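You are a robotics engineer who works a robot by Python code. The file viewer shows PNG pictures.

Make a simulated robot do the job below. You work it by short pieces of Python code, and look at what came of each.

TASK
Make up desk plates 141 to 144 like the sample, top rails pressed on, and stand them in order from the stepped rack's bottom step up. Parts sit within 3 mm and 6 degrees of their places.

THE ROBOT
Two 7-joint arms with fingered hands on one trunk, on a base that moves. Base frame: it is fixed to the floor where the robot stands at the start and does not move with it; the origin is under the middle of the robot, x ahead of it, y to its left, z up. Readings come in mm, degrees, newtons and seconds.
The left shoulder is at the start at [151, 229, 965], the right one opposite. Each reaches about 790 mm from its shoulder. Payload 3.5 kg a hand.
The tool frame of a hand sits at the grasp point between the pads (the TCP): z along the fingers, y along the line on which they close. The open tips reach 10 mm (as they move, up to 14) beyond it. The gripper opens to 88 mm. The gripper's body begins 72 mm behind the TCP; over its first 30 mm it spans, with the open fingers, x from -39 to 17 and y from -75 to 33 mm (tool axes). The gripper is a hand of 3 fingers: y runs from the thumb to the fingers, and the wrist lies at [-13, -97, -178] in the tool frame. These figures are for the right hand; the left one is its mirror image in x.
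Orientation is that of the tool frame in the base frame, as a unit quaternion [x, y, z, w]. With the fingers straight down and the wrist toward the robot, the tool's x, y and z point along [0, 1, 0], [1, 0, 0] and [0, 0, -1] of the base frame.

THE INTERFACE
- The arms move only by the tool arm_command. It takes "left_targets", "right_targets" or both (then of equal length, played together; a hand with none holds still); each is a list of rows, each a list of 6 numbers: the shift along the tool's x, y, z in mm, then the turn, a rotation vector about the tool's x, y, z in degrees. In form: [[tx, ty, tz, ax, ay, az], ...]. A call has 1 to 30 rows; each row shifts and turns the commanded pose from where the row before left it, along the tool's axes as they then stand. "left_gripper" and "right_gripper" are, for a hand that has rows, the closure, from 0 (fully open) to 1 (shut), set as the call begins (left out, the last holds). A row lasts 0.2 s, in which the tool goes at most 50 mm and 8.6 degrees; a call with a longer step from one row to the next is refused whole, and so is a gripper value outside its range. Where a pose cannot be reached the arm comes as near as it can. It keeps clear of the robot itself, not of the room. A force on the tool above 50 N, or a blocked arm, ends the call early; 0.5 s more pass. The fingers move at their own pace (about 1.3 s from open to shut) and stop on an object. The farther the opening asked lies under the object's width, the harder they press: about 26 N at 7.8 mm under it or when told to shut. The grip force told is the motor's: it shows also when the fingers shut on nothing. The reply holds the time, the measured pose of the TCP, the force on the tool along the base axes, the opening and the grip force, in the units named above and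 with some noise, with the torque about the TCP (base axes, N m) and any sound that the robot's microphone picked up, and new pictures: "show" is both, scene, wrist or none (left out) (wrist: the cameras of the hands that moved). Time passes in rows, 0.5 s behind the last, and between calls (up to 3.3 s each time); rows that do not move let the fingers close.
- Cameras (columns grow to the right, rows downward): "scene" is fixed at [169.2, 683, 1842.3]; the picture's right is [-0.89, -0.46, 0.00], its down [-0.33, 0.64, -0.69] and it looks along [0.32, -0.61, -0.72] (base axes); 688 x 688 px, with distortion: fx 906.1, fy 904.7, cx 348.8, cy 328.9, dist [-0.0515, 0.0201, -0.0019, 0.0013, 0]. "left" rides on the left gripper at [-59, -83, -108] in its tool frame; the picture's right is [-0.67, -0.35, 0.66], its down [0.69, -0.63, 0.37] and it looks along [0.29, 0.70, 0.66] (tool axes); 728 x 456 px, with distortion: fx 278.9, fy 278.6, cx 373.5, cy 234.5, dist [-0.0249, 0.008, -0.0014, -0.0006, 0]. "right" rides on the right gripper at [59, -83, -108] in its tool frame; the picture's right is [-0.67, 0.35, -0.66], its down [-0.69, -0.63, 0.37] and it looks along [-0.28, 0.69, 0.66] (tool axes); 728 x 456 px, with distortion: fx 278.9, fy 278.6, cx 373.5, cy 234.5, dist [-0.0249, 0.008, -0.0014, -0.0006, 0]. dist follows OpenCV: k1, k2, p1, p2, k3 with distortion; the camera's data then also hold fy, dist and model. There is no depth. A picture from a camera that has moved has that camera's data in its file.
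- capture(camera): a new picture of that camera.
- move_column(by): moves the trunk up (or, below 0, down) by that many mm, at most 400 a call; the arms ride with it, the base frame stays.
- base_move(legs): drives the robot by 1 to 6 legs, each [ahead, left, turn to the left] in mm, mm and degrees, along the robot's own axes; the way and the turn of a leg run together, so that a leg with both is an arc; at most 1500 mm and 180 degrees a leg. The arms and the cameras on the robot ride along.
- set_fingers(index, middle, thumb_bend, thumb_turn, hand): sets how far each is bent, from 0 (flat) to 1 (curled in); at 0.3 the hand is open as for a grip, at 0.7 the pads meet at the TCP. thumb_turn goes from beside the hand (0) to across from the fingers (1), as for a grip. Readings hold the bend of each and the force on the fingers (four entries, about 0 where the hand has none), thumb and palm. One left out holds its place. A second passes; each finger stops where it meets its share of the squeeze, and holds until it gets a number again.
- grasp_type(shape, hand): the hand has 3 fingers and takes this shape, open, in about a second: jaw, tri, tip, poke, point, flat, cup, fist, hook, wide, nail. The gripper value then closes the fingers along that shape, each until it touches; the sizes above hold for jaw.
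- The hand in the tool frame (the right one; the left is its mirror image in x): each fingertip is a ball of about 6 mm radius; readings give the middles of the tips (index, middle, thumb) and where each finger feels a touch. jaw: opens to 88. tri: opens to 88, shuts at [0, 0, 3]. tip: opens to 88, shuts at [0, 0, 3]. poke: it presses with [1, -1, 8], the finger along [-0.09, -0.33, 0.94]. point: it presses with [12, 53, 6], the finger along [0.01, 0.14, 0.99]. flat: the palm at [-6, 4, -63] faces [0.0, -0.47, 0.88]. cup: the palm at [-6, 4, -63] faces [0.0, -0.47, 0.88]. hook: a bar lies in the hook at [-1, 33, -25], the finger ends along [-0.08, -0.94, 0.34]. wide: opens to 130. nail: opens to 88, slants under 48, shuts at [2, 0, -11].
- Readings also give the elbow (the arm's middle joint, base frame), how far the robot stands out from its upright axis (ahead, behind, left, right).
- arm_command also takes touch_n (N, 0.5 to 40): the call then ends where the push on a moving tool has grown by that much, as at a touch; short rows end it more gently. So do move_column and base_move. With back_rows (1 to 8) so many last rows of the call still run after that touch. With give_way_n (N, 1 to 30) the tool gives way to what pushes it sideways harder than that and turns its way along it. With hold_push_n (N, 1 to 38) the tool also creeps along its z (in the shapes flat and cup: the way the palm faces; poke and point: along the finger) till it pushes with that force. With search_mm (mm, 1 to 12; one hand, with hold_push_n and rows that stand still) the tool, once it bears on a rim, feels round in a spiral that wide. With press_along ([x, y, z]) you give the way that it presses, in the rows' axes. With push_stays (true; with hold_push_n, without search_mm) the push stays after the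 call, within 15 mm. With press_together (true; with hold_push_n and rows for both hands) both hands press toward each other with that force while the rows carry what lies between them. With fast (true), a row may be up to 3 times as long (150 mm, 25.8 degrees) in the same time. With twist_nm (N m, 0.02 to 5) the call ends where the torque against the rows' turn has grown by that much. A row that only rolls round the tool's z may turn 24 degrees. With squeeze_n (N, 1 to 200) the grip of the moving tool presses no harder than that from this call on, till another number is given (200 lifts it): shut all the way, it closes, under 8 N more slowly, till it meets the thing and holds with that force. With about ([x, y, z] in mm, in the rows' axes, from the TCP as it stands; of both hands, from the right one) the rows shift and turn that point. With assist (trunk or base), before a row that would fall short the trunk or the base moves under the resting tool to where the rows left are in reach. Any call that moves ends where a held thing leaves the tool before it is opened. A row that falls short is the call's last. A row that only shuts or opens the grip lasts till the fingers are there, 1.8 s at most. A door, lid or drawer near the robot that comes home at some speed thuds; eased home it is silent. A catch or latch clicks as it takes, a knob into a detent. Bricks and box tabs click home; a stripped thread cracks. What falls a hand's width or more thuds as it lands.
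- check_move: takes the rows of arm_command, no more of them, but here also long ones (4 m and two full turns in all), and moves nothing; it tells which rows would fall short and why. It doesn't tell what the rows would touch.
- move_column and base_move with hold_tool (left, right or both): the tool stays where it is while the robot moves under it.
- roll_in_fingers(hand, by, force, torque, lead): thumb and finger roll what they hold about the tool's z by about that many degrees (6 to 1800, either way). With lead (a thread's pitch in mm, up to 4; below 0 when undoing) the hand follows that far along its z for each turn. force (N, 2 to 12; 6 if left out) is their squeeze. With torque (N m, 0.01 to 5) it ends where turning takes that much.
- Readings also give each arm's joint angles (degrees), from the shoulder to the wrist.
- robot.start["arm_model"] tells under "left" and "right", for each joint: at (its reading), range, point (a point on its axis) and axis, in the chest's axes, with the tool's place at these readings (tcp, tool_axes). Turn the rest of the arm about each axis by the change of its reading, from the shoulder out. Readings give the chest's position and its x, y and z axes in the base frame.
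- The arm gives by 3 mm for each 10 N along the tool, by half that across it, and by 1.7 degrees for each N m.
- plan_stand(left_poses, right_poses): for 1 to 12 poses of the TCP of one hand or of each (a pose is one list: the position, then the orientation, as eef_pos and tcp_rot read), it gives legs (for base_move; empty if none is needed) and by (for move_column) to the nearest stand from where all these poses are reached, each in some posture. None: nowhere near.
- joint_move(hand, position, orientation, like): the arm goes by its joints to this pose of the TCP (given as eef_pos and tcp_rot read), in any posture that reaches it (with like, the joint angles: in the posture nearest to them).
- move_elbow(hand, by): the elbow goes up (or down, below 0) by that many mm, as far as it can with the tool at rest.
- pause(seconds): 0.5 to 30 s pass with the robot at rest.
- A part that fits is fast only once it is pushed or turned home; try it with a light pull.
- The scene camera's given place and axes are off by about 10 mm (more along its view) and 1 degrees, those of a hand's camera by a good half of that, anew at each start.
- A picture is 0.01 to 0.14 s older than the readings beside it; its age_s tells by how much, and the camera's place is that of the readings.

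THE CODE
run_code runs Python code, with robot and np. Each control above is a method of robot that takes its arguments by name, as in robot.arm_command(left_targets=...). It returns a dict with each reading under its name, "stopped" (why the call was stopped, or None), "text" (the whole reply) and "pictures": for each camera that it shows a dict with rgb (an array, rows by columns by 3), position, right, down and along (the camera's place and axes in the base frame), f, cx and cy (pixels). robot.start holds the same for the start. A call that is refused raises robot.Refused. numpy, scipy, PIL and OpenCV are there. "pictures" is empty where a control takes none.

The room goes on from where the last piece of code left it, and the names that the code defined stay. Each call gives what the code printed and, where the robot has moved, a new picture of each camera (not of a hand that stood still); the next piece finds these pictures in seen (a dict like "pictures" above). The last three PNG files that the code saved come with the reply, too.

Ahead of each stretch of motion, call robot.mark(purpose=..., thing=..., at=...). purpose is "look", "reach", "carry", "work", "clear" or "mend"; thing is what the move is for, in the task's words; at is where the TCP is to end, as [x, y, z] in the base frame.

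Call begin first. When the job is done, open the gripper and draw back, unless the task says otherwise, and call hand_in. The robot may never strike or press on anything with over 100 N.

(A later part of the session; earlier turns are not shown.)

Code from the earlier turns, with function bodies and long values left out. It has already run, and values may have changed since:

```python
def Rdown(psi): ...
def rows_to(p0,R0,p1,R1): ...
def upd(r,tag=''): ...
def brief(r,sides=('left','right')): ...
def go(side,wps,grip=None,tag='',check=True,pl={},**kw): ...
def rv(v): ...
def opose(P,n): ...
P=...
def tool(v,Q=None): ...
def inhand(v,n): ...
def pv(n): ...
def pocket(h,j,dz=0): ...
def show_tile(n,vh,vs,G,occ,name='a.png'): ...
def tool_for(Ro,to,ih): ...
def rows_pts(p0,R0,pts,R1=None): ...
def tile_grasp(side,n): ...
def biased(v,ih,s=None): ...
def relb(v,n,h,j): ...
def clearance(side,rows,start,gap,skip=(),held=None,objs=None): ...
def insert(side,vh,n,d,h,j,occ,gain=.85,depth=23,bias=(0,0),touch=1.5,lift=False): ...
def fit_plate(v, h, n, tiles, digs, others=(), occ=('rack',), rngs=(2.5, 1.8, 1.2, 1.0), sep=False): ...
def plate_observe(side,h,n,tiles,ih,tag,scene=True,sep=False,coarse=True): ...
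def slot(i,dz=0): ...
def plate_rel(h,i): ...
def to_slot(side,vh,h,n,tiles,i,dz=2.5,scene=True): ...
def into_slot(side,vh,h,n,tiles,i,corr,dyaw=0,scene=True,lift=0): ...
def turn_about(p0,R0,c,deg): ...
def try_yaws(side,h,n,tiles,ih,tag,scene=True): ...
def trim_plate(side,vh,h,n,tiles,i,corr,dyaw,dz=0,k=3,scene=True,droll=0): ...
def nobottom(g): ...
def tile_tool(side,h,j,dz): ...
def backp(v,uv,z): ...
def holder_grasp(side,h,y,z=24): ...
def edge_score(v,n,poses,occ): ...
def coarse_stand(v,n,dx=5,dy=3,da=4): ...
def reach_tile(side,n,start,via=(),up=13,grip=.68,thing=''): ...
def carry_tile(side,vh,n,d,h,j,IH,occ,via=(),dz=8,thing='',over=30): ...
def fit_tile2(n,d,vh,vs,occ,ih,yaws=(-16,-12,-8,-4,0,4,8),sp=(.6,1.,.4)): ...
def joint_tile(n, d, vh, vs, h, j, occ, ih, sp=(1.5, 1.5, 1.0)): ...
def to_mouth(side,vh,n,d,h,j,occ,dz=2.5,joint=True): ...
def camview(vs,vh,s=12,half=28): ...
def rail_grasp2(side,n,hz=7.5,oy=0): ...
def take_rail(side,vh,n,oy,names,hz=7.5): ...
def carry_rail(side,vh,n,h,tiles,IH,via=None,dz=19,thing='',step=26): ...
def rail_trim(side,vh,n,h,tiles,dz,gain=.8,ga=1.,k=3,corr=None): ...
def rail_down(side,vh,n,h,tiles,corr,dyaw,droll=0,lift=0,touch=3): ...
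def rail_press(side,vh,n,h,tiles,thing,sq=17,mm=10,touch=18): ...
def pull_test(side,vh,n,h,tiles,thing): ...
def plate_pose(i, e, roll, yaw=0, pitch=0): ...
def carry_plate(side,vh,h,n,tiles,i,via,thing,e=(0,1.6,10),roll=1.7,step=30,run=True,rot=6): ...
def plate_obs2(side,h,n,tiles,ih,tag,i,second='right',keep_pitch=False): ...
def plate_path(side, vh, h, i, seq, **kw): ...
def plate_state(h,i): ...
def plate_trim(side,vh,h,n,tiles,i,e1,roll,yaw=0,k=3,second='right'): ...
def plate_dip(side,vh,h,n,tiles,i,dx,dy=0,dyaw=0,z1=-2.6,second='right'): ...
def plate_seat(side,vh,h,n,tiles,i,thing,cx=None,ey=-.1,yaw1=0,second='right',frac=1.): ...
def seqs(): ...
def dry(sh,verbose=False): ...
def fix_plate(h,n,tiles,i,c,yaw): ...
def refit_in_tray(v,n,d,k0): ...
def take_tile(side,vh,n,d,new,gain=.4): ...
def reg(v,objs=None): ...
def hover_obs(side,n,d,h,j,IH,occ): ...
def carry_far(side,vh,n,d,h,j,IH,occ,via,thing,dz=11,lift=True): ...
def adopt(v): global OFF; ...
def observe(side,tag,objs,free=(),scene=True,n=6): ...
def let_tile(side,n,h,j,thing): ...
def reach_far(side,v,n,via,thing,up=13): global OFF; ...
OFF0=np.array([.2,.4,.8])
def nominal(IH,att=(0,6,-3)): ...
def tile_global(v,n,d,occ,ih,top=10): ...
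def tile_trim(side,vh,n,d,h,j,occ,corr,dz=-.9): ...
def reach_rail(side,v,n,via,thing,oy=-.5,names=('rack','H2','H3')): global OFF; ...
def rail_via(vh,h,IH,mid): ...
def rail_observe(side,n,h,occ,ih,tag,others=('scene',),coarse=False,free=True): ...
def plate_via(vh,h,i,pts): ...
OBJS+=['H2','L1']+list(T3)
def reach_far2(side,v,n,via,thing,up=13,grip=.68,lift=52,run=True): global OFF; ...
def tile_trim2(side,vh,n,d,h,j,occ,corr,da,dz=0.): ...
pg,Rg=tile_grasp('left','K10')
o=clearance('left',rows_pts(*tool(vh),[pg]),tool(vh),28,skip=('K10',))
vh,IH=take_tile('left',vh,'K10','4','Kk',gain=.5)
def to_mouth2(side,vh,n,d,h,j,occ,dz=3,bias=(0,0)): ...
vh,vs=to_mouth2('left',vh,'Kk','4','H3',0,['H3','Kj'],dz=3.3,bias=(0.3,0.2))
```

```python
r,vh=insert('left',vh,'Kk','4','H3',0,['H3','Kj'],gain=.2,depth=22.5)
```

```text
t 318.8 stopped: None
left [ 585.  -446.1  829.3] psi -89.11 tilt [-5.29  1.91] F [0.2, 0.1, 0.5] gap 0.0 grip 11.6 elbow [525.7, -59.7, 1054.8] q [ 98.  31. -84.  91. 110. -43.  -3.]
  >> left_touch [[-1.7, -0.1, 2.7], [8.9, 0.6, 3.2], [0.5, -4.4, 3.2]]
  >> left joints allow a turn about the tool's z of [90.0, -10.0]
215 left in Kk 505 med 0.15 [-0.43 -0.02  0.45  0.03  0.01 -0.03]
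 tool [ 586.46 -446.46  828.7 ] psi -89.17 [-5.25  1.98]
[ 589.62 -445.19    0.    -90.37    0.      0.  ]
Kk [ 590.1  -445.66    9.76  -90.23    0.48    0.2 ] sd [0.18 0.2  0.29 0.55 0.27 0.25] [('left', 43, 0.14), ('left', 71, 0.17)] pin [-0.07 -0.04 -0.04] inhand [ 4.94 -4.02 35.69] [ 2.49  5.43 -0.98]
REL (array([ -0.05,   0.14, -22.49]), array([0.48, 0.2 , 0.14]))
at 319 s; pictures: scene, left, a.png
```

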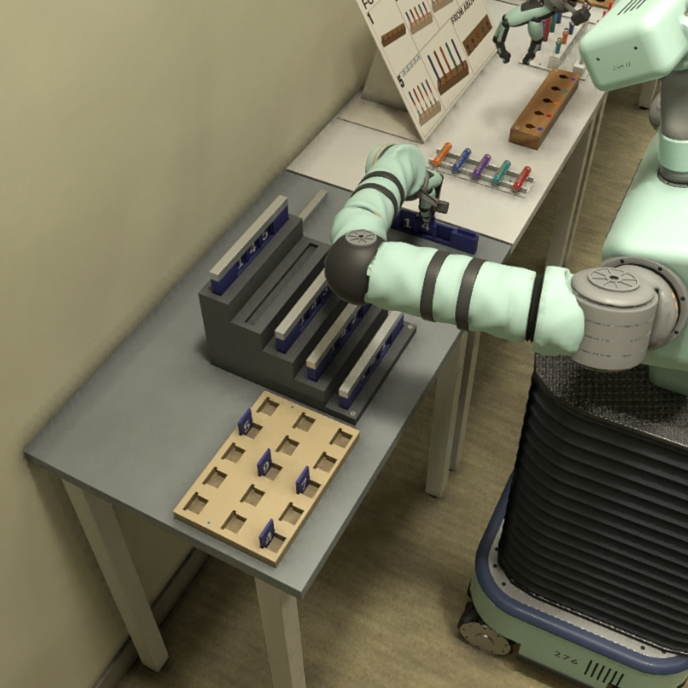

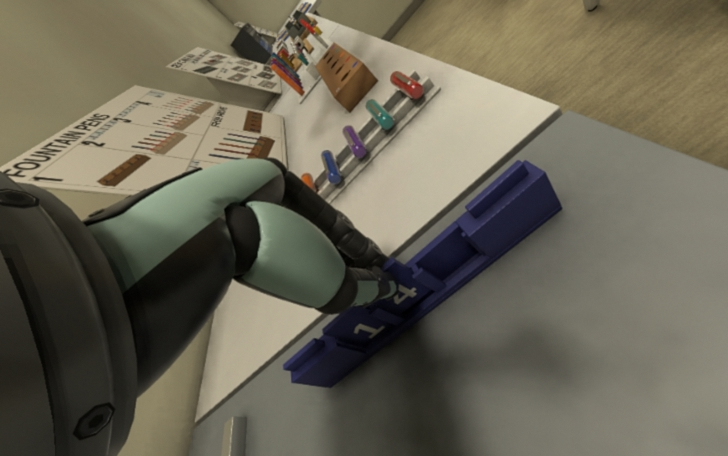

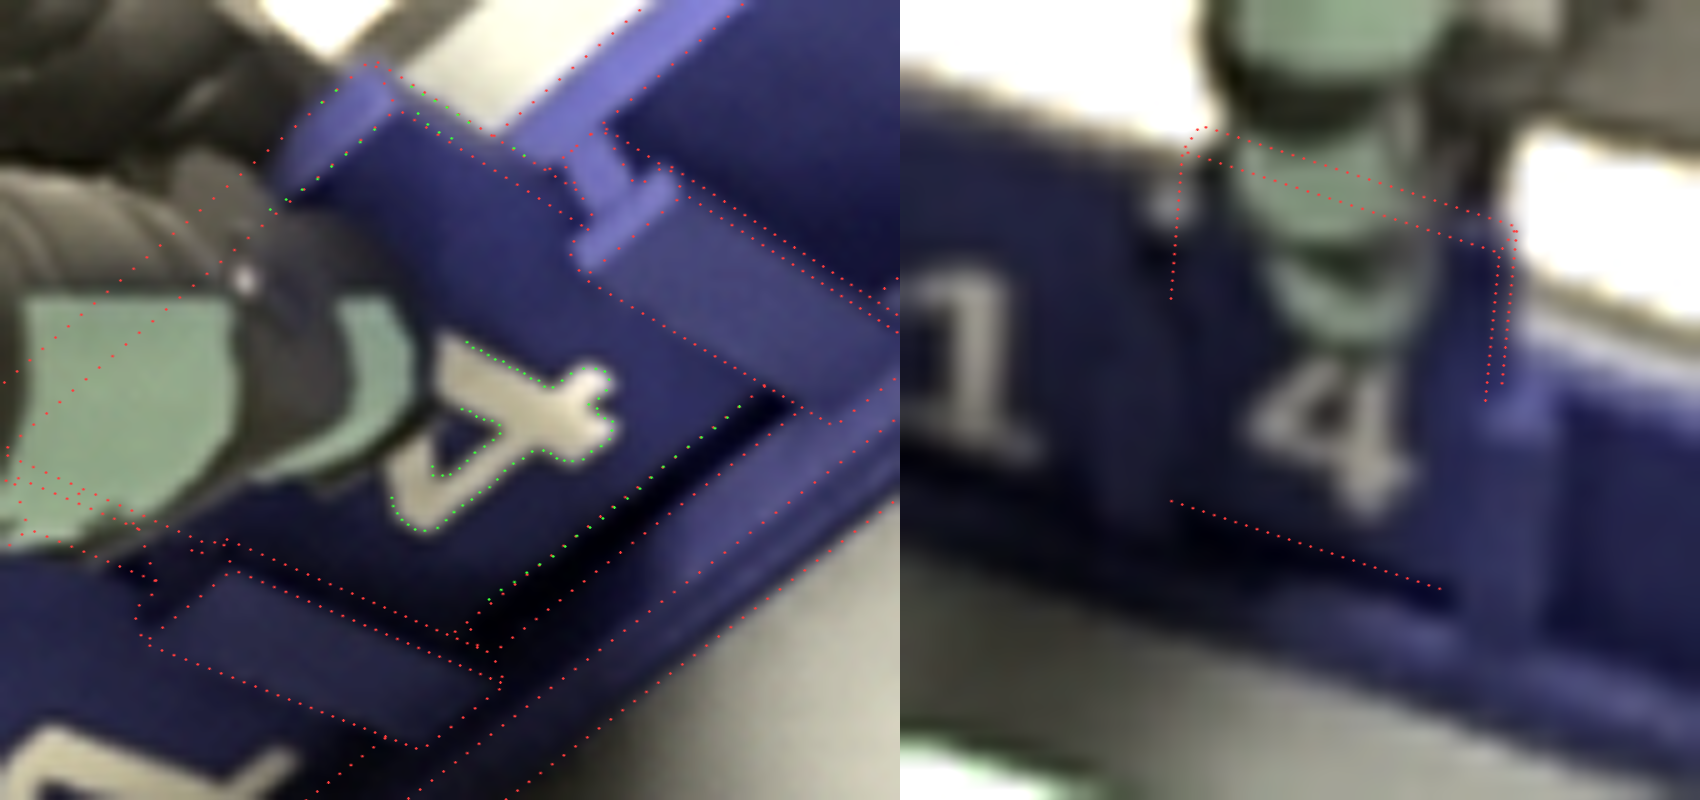

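```python
v=let_tile('left','Kk','H3',0,"first tile '4' in plate 144")
via=[((585,-265,934),.2,60),((596,0,934),.7,70)]
reach_far2('left',v,'K04',via,"second tile '4' for plate 144",run=False)
```

```text
t 320.4 stopped: None
left [ 586.  -446.   829.3] psi -89.10 tilt [-5.29  2.02] F [-0.1, 0.7, -0.5] gap 25.4 grip 0.1 elbow [529.7, -62.7, 1054.3] q [ 98.  31. -84.  91. 110. -43.  -4.]
  >> left_mean force [-0.12, -0.13, -0.05]
  >> right_mean force [-0.15, 0.09, -0.04]
  >> left joints allow a turn about the tool's z of [90.0, -10.0]
217 left released Kk 453 med 0.12 [ 0.38 -0.05  0.12  0.02 -0.01  0.01]
 tool [ 587.01 -446.6   828.2 ] psi -89.13 [-5.28  2.01]
[ 589.54 -445.3     0.    -90.32    0.      0.  ]
clear []
19 every row is in reach
left fingertips at the last pose, as now bent (base frame): [[551.0, 196.0, 831.0], [549.0, 210.0, 832.0], [510.0, 199.0, 827.0]] [(24.6, 'L1', 'hand', 10, 5), (28.7, 'Kk', 'hand', 0, 10), (30.9, 'Kj', 'hand', 0, 5)]
at 320 s; pictures: scene, left, b.png
```

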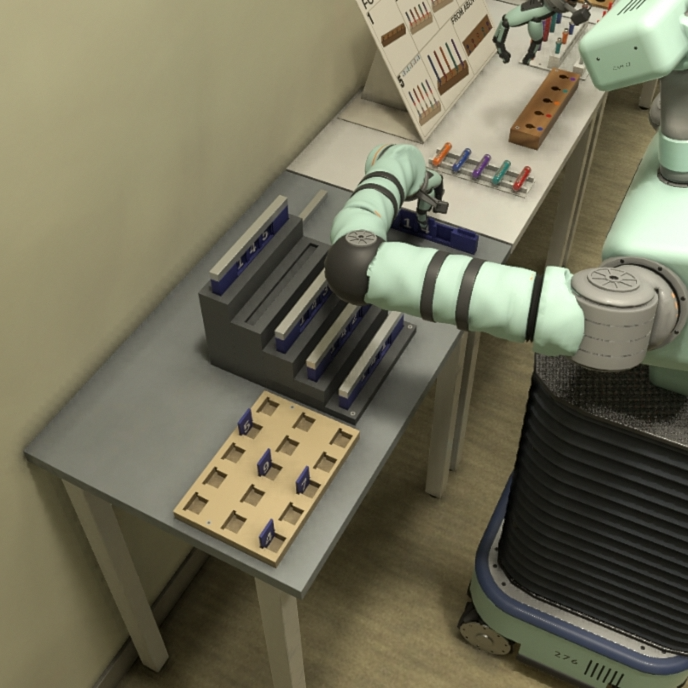

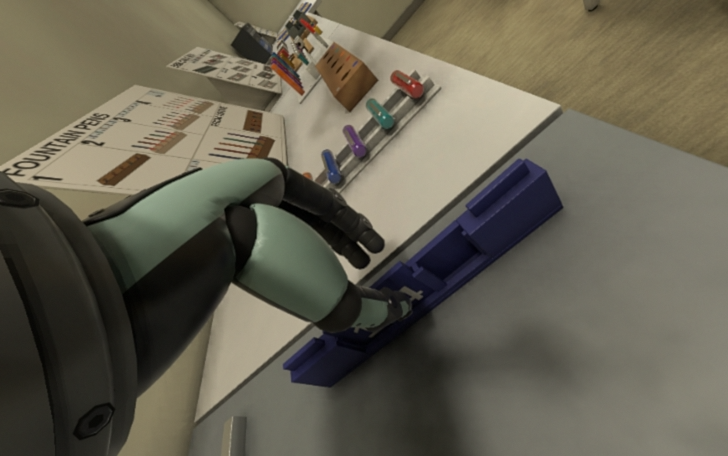

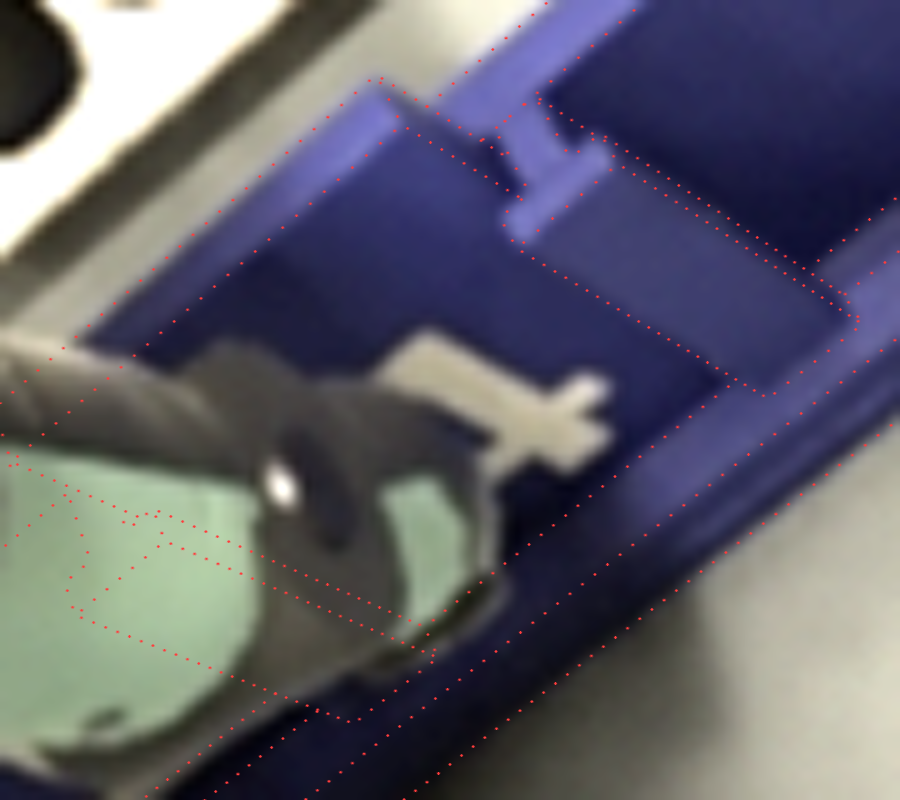

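```python
vh=reach_far2('left',v,'K04',via,"second tile '4' for plate 144",grip=.69)
```

```text
clear []
19 every row is in reach
left fingertips at the last pose, as now bent (base frame): [[551.0, 196.0, 831.0], [549.0, 210.0, 832.0], [510.0, 199.0, 827.0]] [(24.6, 'L1', 'hand', 10, 5), (28.7, 'Kk', 'hand', 0, 10), (30.9, 'Kj', 'hand', 0, 5)]
t 325.4 stopped: None
left [531.1 201.3 832.2] psi 2.47 tilt [-0.43 -6.41] F [0.2, -1.1, 0.3] gap 25.4 grip 0.0 elbow [180.8, 194.7, 1167.9] q [  87.  125. -110.  116.   83.  -12.   26.]
  >> left joints allow a turn about the tool's z of [0.0, 0.0]
218 left pre K04 947 med 0.14 [-0.05 -0.35 -0.45 -0.09  0.03 -0.01]
 tool [531.12 201.16 832.58] psi 2.46 [-0.48 -6.43]
218 left pre K04 976 med 0.11 [ 0.02 -0.35 -0.43 -0.09  0.06 -0.03]
 tool [531.16 201.15 832.56] psi 2.44 [-0.47 -6.4 ]
[533.43 201.16   5.    -1.3    0.     0.06] err [-3.43  1.43  9.72]
at 325 s; pictures: scene, left, a.png
```

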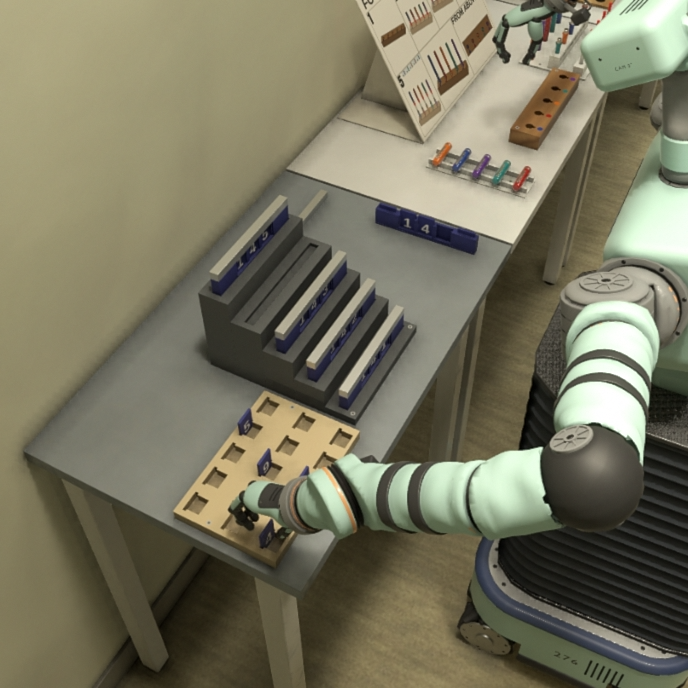

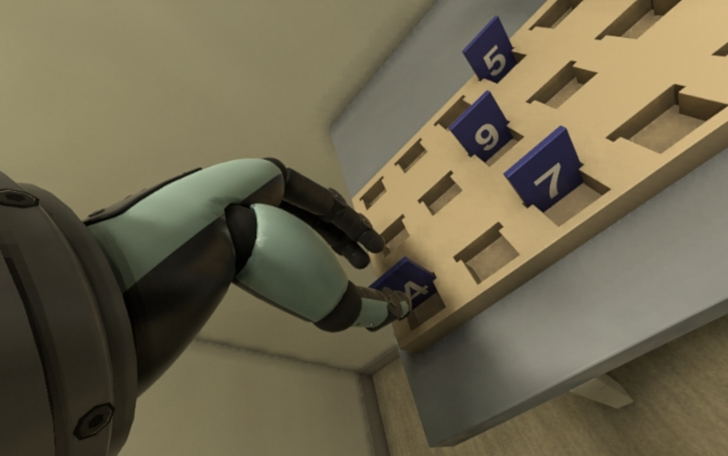

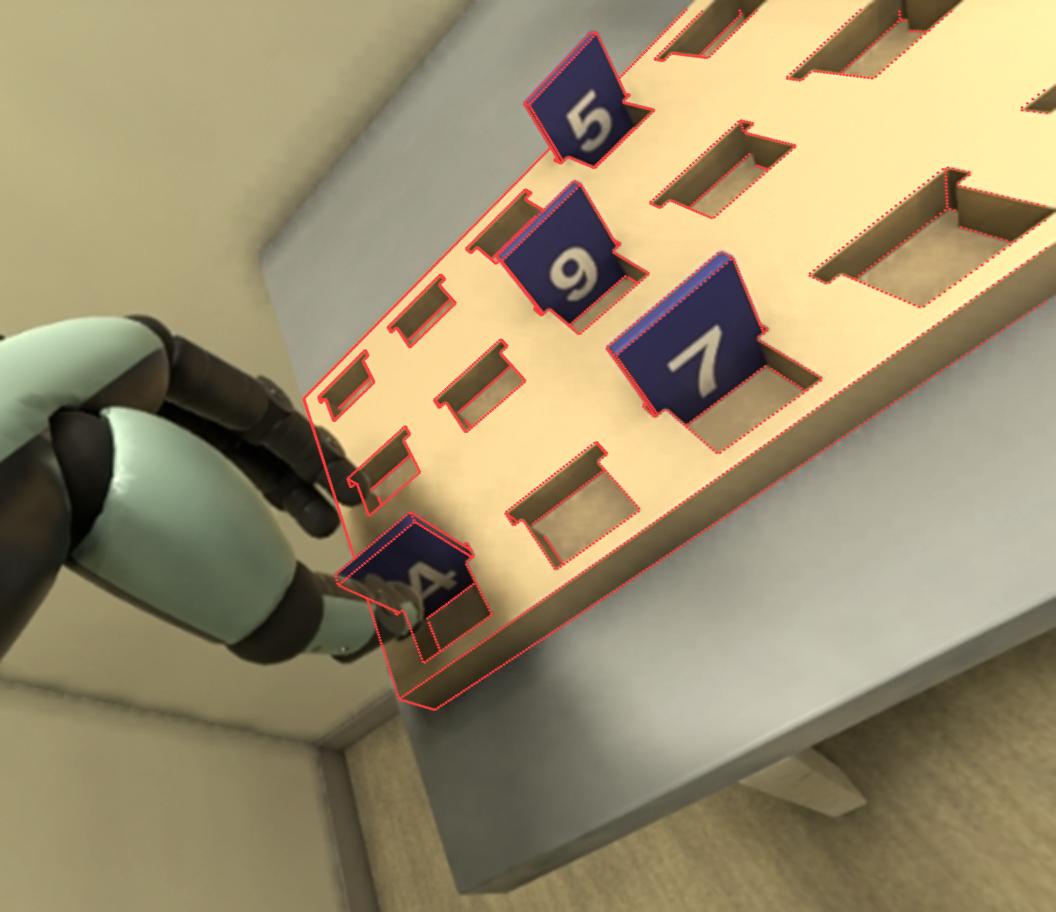

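```python
vh,IH=take_tile('left',vh,'K04','4','Kl',gain=.65)
```

```text
t 326.4 stopped: None
left [531.7 200.  824.5] psi 2.76 tilt [ 0.24 -6.72] F [-0.4, 0.0, 0.2] gap 25.4 grip 0.0 elbow [184.8, 195.6, 1162.1] q [  90.  124. -114.  116.   68.  -12.   39.]
  >> left joints allow a turn about the tool's z of [0.0, 0.0]
t 328.1 stopped: None
left [531.7 200.  824.4] psi 2.76 tilt [ 0.24 -6.56] F [-0.3, -0.1, -0.2] gap 0.0 grip 11.7 elbow [184.8, 195.6, 1162.1] q [  90.  124. -114.  116.   68.  -12.   39.]
  >> left_mean force [0.08, 0.05, 0.28]
  >> left_touch [[-5.3, 2.1, 2.9], [9.4, 3.1, 3.5], [0.2, -2.5, 3.3]]
  >> right_mean force [0.03, -0.05, 0.08]
  >> left joints allow a turn about the tool's z of [0.0, 0.0]
[[-4.9, 4.7, 4.2], [9.0, 7.3, 3.8], [0.2, -6.2, 2.0]] [8.0, 4.0, 0.0, 0.0, 12.2, 0.0]
219 left grip K04 879 med 0.12 [ 1.11 -0.61 -0.39 -0.    0.11  0.05]
 tool [533.48 199.08 823.28] psi 2.82 [ 0.27 -6.45]
[(35, -4), (75, -2), (100, 0), (104, 2), (104, 4), (103, 6)]
Kl [533.72 201.82   5.17  -0.31   0.31   2.46] sd [0.14 0.13 0.17 0.43 0.22 0.32] [('left', 66, 0.12), ('left', 67, 0.11)] pin [ 0.46  0.83 -0.07] inhand [ 2.75 -3.59 35.05] [ 0.25  8.9  -3.14]
at 328 s; pictures: scene, left, a.png
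```

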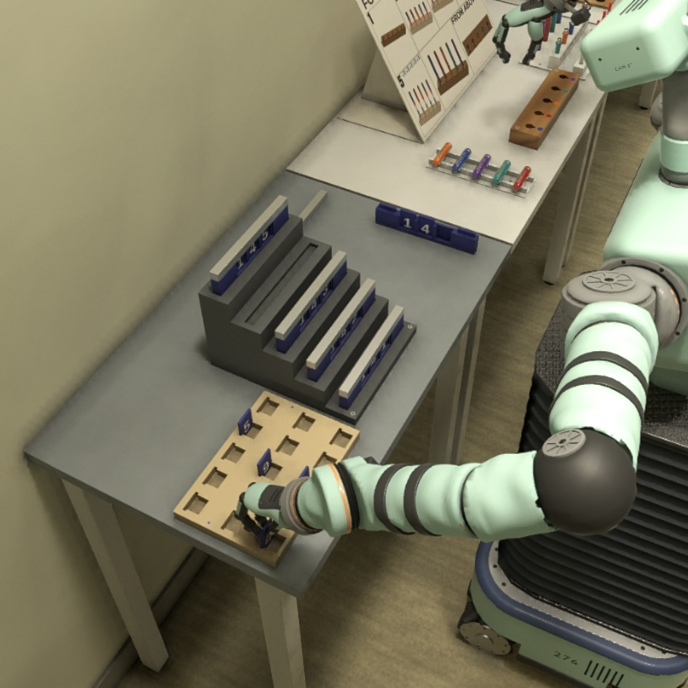

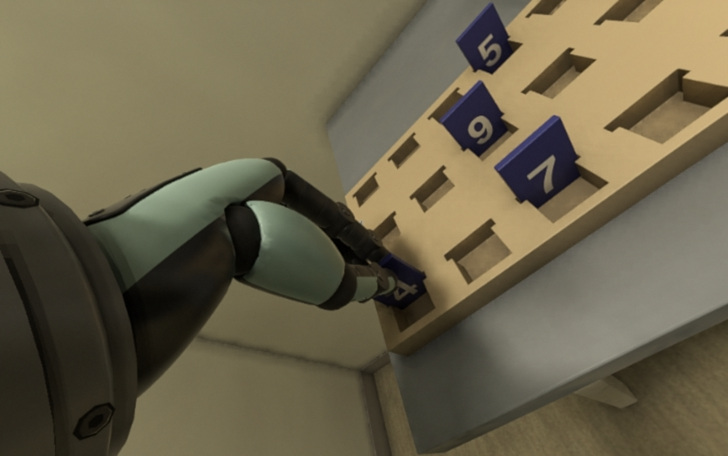

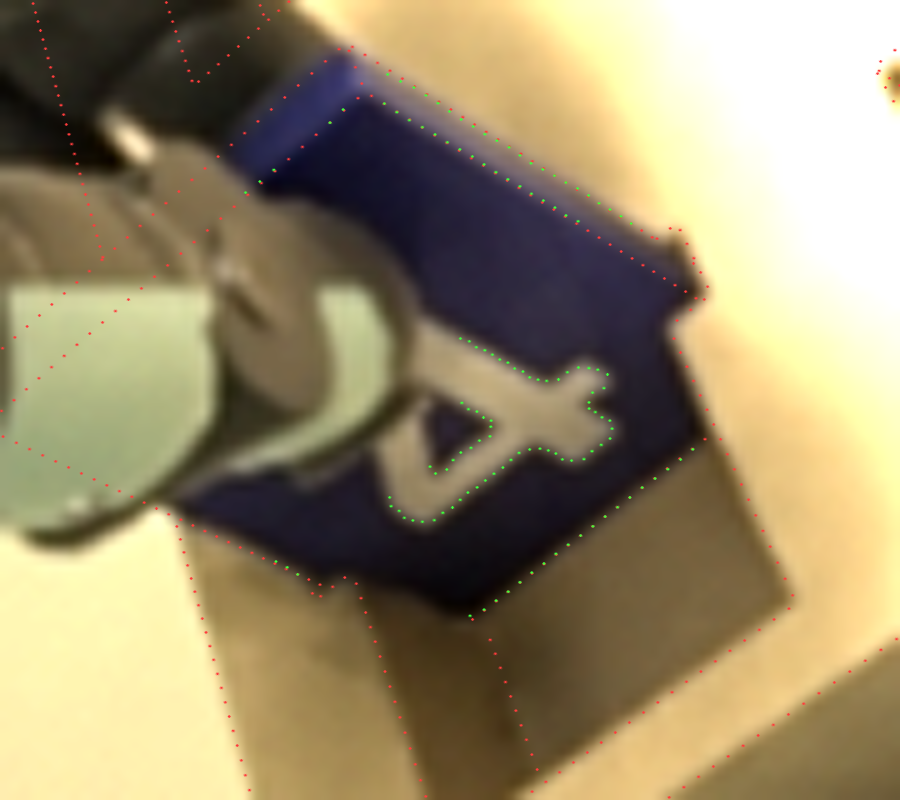

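```python
OFF=OFF0.copy()
gp=IH[1]+IH[0]@[0,0,P['k.h']-6]+[1.0,-1.0,0]; Rn=Rdown(0).T@rv([2.2,6.3,-1.5]); IHn=(Rn,gp-Rn@[0,0,P['k.h']-6]); print(IHn[1])
vh,vs=carry_far('left',vh,'Kl','4','H3',-1,IHn,['H3','Kj','Kk'],[((586,20,948),.1,45),((580,-275,946),.72,60)],"second tile '4' into the holder of plate 144",dz=13); adopt(vh)
```

```text
[ 4.78 -3.09 35.22]
clear []
t 333.4 stopped: None
left [ 550.  -445.8  861.6] psi -88.96 tilt [-6.21  2.12] F [0.3, 0.0, -0.6] gap 0.0 grip 11.8 elbow [524.1, -45.4, 1064.9] q [ 97.  34. -79. 101. 103. -47.   9.]
  >> left_touch [[-5.1, 0.8, 3.2], [8.7, 3.5, 3.2], [0.2, -1.9, 3.1]]
  >> left joints allow a turn about the tool's z of [100.0, -120.0]
[8.8, 4.2, 0.1, 0.0, 13.0, 0.0] 22
220 left hover Kl 473 med 0.12 [ 0.43 -0.14 -0.92  0.08 -0.    0.03]
 tool [ 550.9  -446.15  861.42] psi -88.99 [-6.13  2.14]
[ 588.9  -445.41    0.    -90.3     0.      0.  ] reading [ 550.  -445.8  861.6]
-4 101.9 [ 1.89 -2.32 35.33] [-1.54  6.72 -5.04]
0 101.9 [ 1.89 -2.32 35.34] [-1.54  6.71 -5.04]
4 101.9 [ 1.89 -2.32 35.34] [-1.54  6.71 -5.03]
Kl [ 551.42 -447.59   43.11  -94.36   -3.53    0.37] sd [0.15 0.26 0.32 0.39 0.23 0.32] [('left', 67, 0.08), ('left', 63, 0.13)] pin [-0.87  1.06  0.13] inhand [ 1.89 -2.32 35.33] [-1.54  6.72 -5.04]
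REL (array([ 1.85, -3.82, 10.85]), array([-3.52,  0.49, -4.06]))
at 333 s; pictures: scene, left, a.png
```

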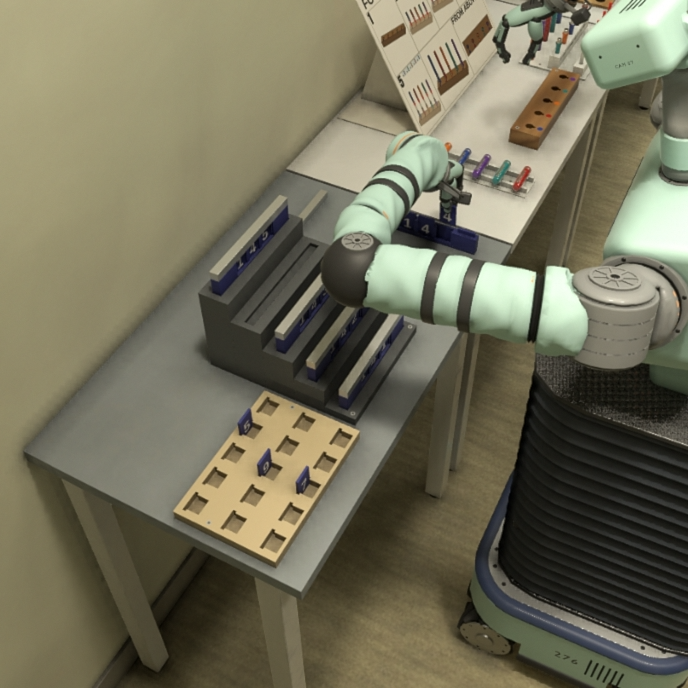

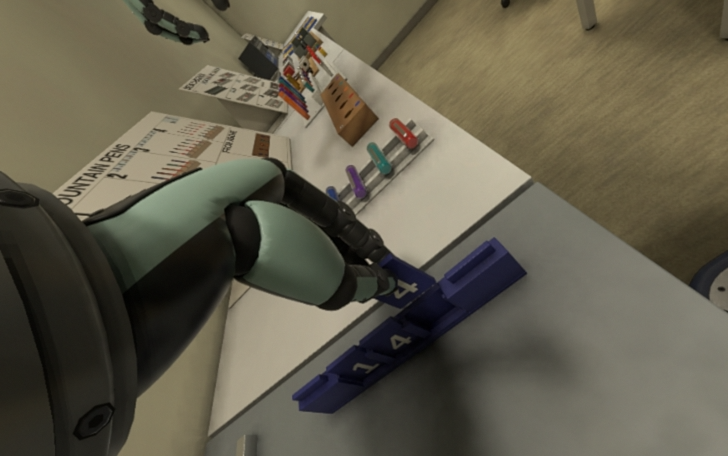

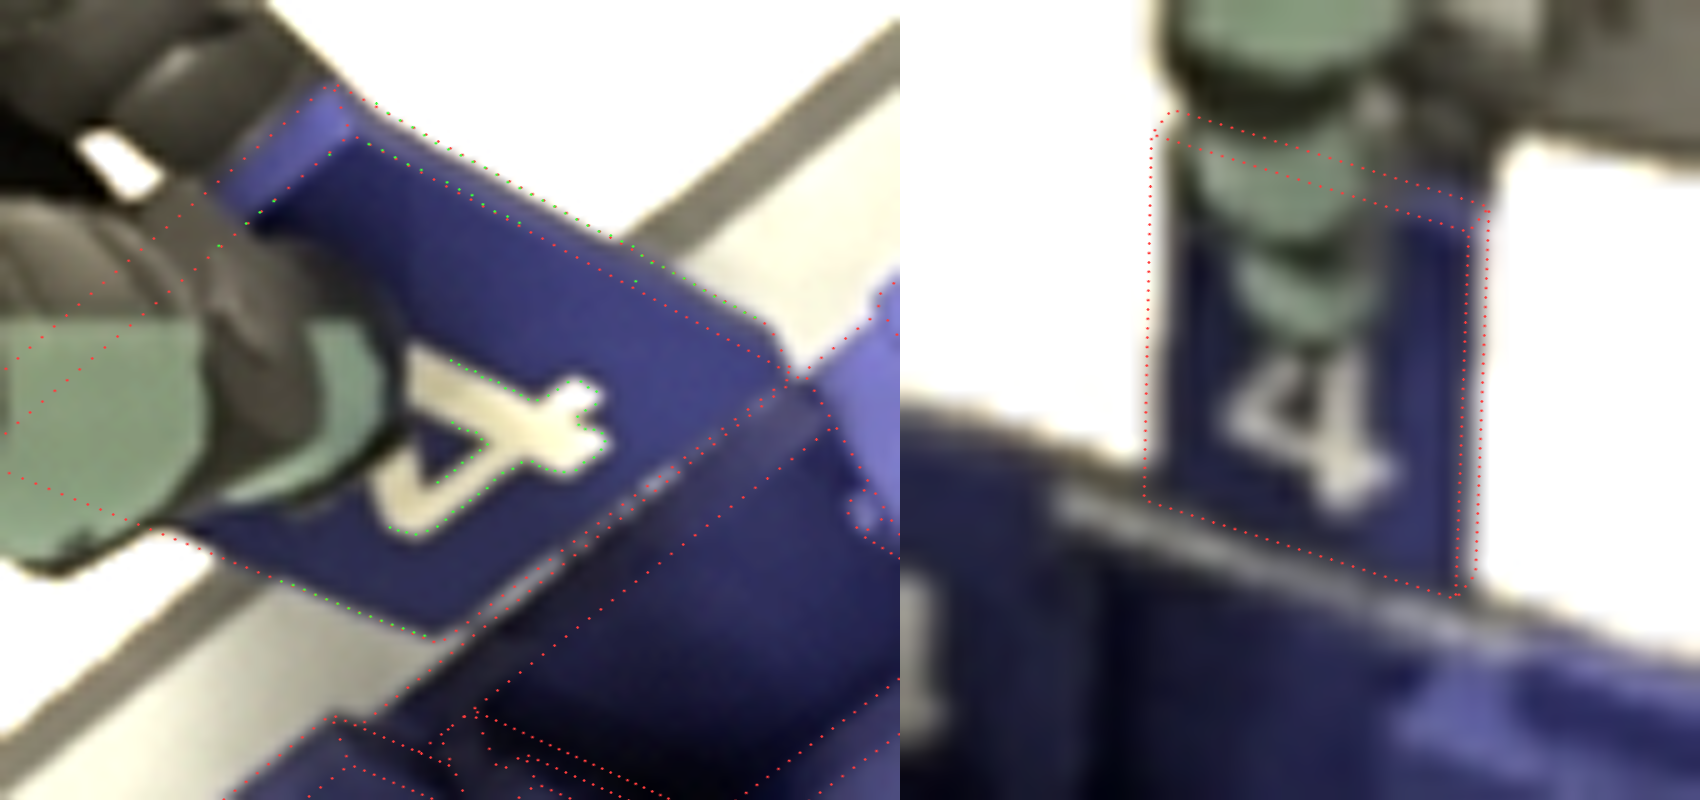

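```python
vh,vs=to_mouth2('left',vh,'Kl','4','H3',-1,['H3','Kj','Kk'],dz=3.2,bias=(0.2,-0.4))
```

```text
t 334.7 stopped: None
left [ 552.8 -443.9  852.9] psi -85.36 tilt [-6.59 -1.64] F [-0.7, -0.4, -0.5] gap 0.0 grip 12.0 elbow [525.3, -42.7, 1073.0] q [ 99.  35. -83. 105.  90. -43.  20.]
  >> left_touch [[-4.8, 1.4, 2.9], [9.3, 4.0, 2.8], [0.7, -2.2, 2.6]]
  >> left joints allow a turn about the tool's z of [120.0, -100.0]
[[-5.4, 4.0, 3.6], [9.0, 6.1, 3.3], [0.2, -6.2, 2.0]] [8.8, 4.1, 0.1, 0.0, 13.0, 0.0]
222 left mouth Kl 424 med 0.13 [ 0.12  0.17  0.63  0.03 -0.09  0.05]
 tool [ 553.5  -443.78  853.79] psi -85.39 [-6.59 -1.72]
[ 589.41 -445.5     0.    -90.33    0.      0.  ] arm err [-0.53  1.36  0.11]
-3 99.6 [ 1.82 -2.56 35.19] [-1.85  7.7  -4.93]
0 99.6 [ 1.83 -2.56 35.19] [-1.85  7.69 -4.91]
3 99.6 [ 1.83 -2.56 35.19] [-1.85  7.68 -4.9 ]
Kl [ 556.16 -445.13   35.7   -90.27   -0.43    1.02] sd [0.19 0.25 0.31 0.46 0.35 0.56] [('left', 82, 0.19), ('left', 63, 0.13)] pin [ 0.09  0.33 -0.07] inhand [ 1.82 -2.56 35.19] [-1.85  7.7  -4.93]
REL (array([-0.68,  0.32,  3.42]), array([-0.43,  1.02,  0.07]))
scene off [0. 0. 0.] [(162, 0.35), (83, 0.19), (62, 0.11), (25, 0.42), (37, 0.29)] pin [-0.41 -0.65 -1.  ] sd [0.23 0.32 0.41 0.43 0.36 0.56]
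JOINT REL [-0.84  0.21  3.58] [-0.48  0.93 -0.39]
at 335 s; pictures: scene, left, a.png
```

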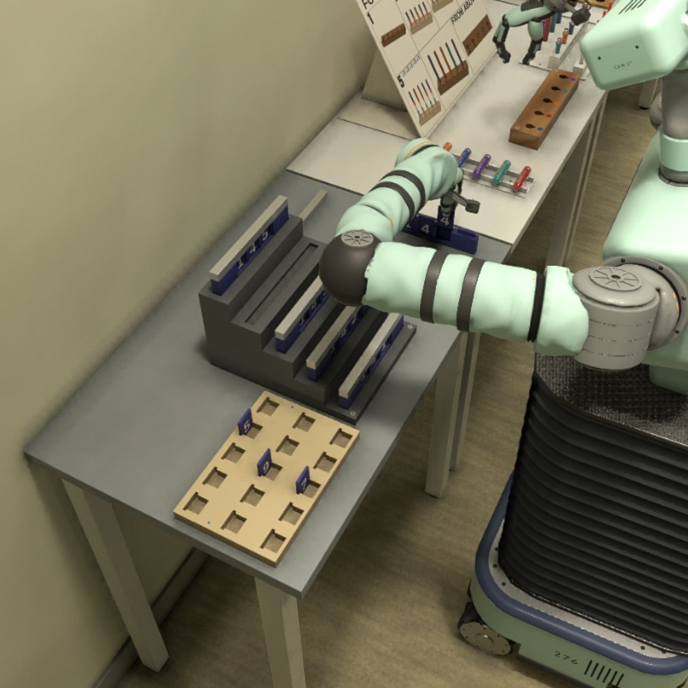

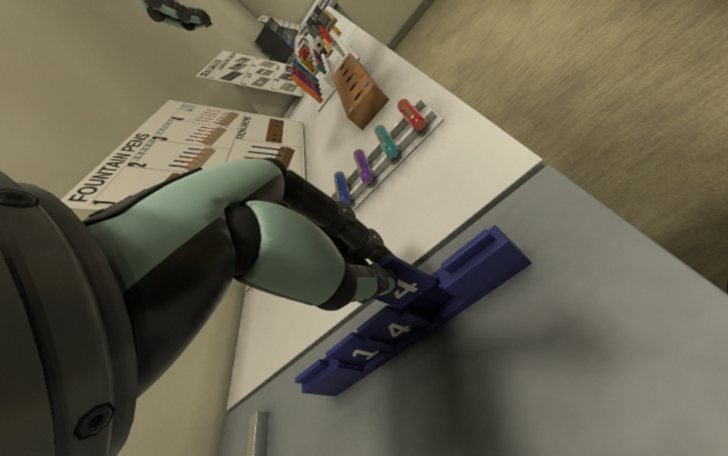

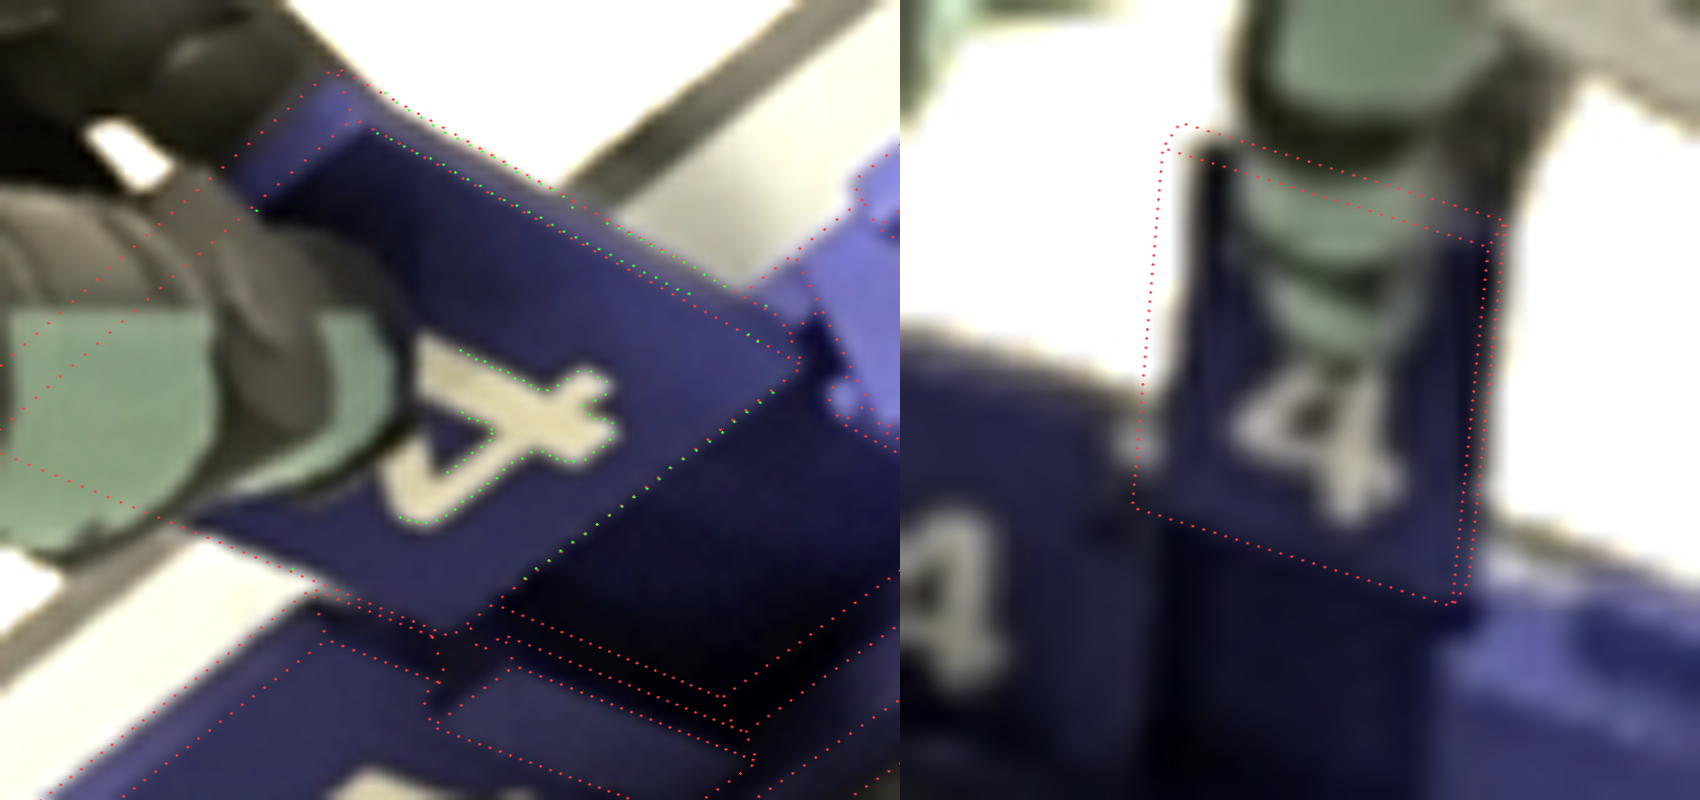

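```python
r,vh=insert('left',vh,'Kl','4','H3',-1,['H3','Kj','Kk'],gain=.55,depth=22.5)
```

```text
t 336.8 stopped: stopped in row 8 (left hand): the force on the tool changed by as much as was asked; the commanded pose now lies on the row's line, as far along as the tool got
left [ 551.8 -442.6  850.3] psi -85.47 tilt [-6.59 -1.64] F [-0.9, -0.9, 1.9] gap 0.0 grip 12.4 elbow [520.7, -44.0, 1067.1] q [ 98.  35. -83. 105.  90. -43.  20.]
  >> left_touch [[-3.7, 2.2, 3.3], [9.1, 1.7, 2.8], [-0.2, -2.1, 2.7]]
  >> left joints allow a turn about the tool's z of [130.0, -100.0]
  >> stopped in row 8 (left hand) the force on the tool changed by as much as was asked; the commanded pose now lies on the row's line, as far along as the tool got
224 left in Kl 415 med 0.13 [ 0.   -0.14 -0.67 -0.01 -0.07 -0.01]
 tool [ 553.08 -443.04  850.58] psi -85.51 [-6.65 -1.7 ]
[ 589.15 -445.23    0.    -90.37    0.      0.  ]
coarse ncc 0.94 pitch 0 roll 2
Kl [ 557.33 -444.7    32.53  -85.28    1.8    -0.77] sd [0.17 0.2  0.27 0.53 0.24 0.29] [('left', 70, 0.13), ('left', 57, 0.15)] pin [ 0.32 -0.62 -0.09] inhand [ 3.38 -2.17 35.23] [0.64 5.99 0.06]
REL (array([-0.83,  1.73,  0.24]), array([ 1.83, -0.69,  5.08]))
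at 337 s; pictures: scene, left, a.png
```

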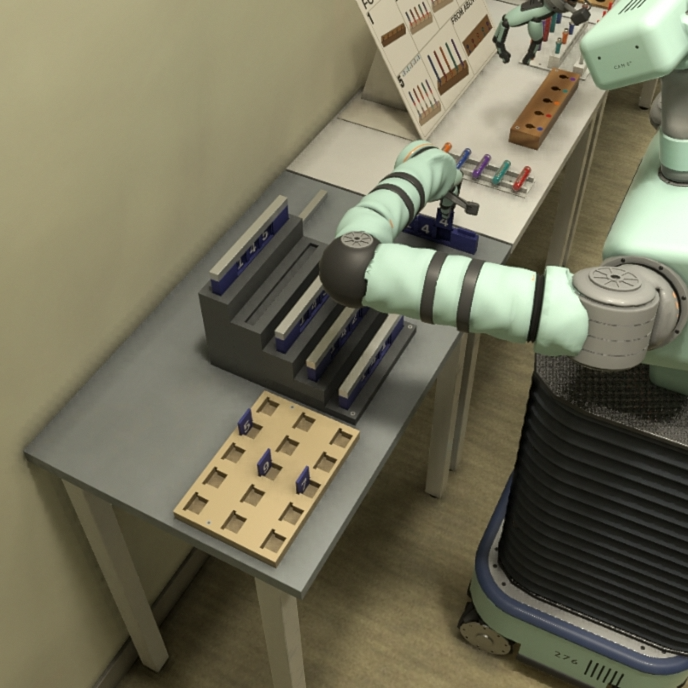

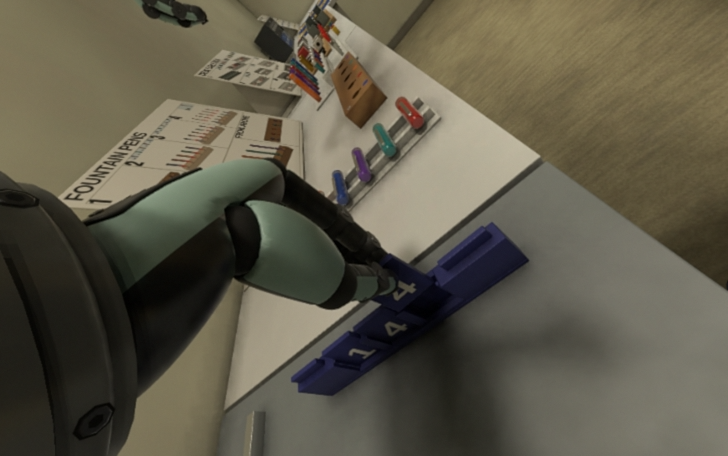

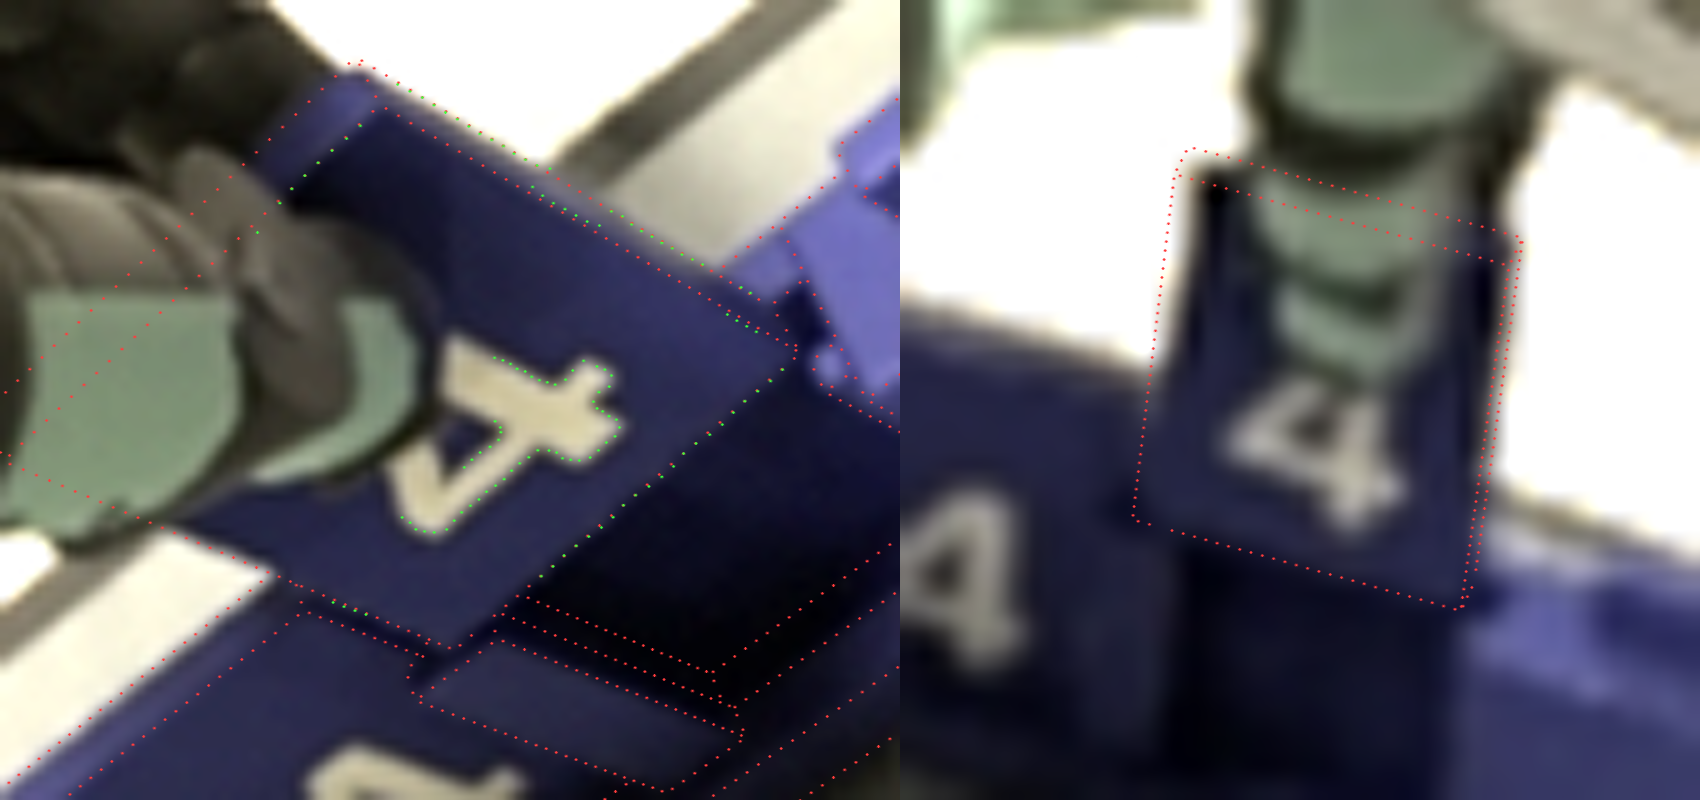

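```python
print(r['left_fingertips'],r['left_finger forces'])
p0,R0=tool(vh); robot.mark(purpose='mend',thing="second tile '4' into the holder of plate 144",at=[float(x) for x in p0+[0,0,-22]])
def tile_lift_trim(side,vh,n,d,h,j,occ,corr,da,up=2.6):
    ih=inhand(vh,n); p0,R0=tool(vh); Rh=pocket(h,j)[1]; c0=opose(P,n)[1]; Rz=Rh@rv(da)@Rh.T
    q=c0+Rz@(p0-c0)+Rh@[corr[0],corr[1],0]; a=p0+[0,0,up]; b=q+[0,0,up+.8]; c=q+[0,0,up]
    rows=[[float(x) for x in rr] for rr in(rows_to(p0,R0,a,R0),rows_to(a,R0,b,Rz@R0),rows_to(b,Rz@R0,c,Rz@R0))]
    r=upd(robot.arm_command(**{side+'_targets':rows})); brief(r,[side]); print(r[side+'_fingertips'],r[side+'_finger forces'])
    v,vs=observe(side,'mouth2 '+n,OBJS,free=[h],n=8); print(pv(h),'moved',Rh.T@(tool(v)[0]-p0),'asked',Rh.T@(c-p0))
    G=fit_tile2(n,d,v,None,occ,ih,yaws=(-5,-2,1)); print('REL',relb(v,n,h,j)); show_tile(n,v,vs,G,occ)
    keep=pv(n).copy(); joint_tile(n,d,v,vs,h,j,occ,inhand(v,n))
    for k,x in zip(['x','y','z','yaw','rx','ry'],keep): P[n+'.'+k]=x
    return v,vs
vh,vs=tile_lift_trim('left',vh,'Kl','4','H3',-1,['H3','Kj','Kk'],(0.4,-1.1),(-1.3,0,-3.8),up=2.8)
```

```text
[[-4.1, 5.3, 4.3], [9.0, 6.1, 3.3], [0.5, -6.1, 2.8]] [8.2, 3.5, 0.0, 0.0, 11.7, 0.0]
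t 337.8 stopped: None
left [ 552.9 -443.9  853. ] psi -88.96 tilt [-6.65  0.05] F [0.1, 0.0, -0.3] gap 0.0 grip 11.3 elbow [521.0, -42.6, 1067.2] q [ 98.  35. -82. 102.  99. -43.  10.]
  >> left_touch [[-4.1, 2.0, 2.6], [8.6, 1.8, 2.8], [-0.4, -2.0, 2.8]]
  >> left joints allow a turn about the tool's z of [110.0, -110.0]
[[-4.1, 5.3, 4.3], [9.0, 6.1, 3.3], [-0.5, -6.3, 2.7]] [8.4, 3.5, 0.0, 0.1, 11.9, 0.1]
226 left mouth2 Kl 443 med 0.14 [-0.2   0.34  0.52  0.05 -0.03  0.05]
 tool [ 553.12 -443.33  853.29] psi -88.95 [-6.61  0.15]
[ 589.33 -445.45    0.    -90.33    0.      0.  ] moved [0.29 0.05 2.71] asked [ 0.15 -0.18  2.89]
-5 87.4 [ 3.31 -1.98 35.24] [ 0.48  5.46 -0.14]
-2 87.4 [ 3.31 -1.98 35.24] [ 0.48  5.46 -0.14]
1 87.4 [ 3.31 -1.98 35.24] [ 0.48  5.46 -0.13]
Kl [ 556.3  -445.36   35.16  -89.09    0.21   -1.15] sd [0.17 0.23 0.31 0.47 0.24 0.25] [('left', 64, 0.06), ('left', 54, 0.17)] pin [ 0.01 -0.12 -0.02] inhand [ 3.31 -1.98 35.24] [ 0.48  5.46 -0.14]
REL (array([-0.42,  0.58,  2.88]), array([ 0.22, -1.15,  1.24]))
scene off [0. 0. 0.] [(152, 0.3), (63, 0.09), (54, 0.16), (22, 0.18), (61, 0.28)] pin [-0.28 -0.56 -0.74] sd [0.2  0.32 0.43 0.46 0.23 0.27]
JOINT REL [-0.37  0.56  2.8 ] [ 0.07 -1.4   0.95]
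at 338 s; pictures: scene, left, a.png
```

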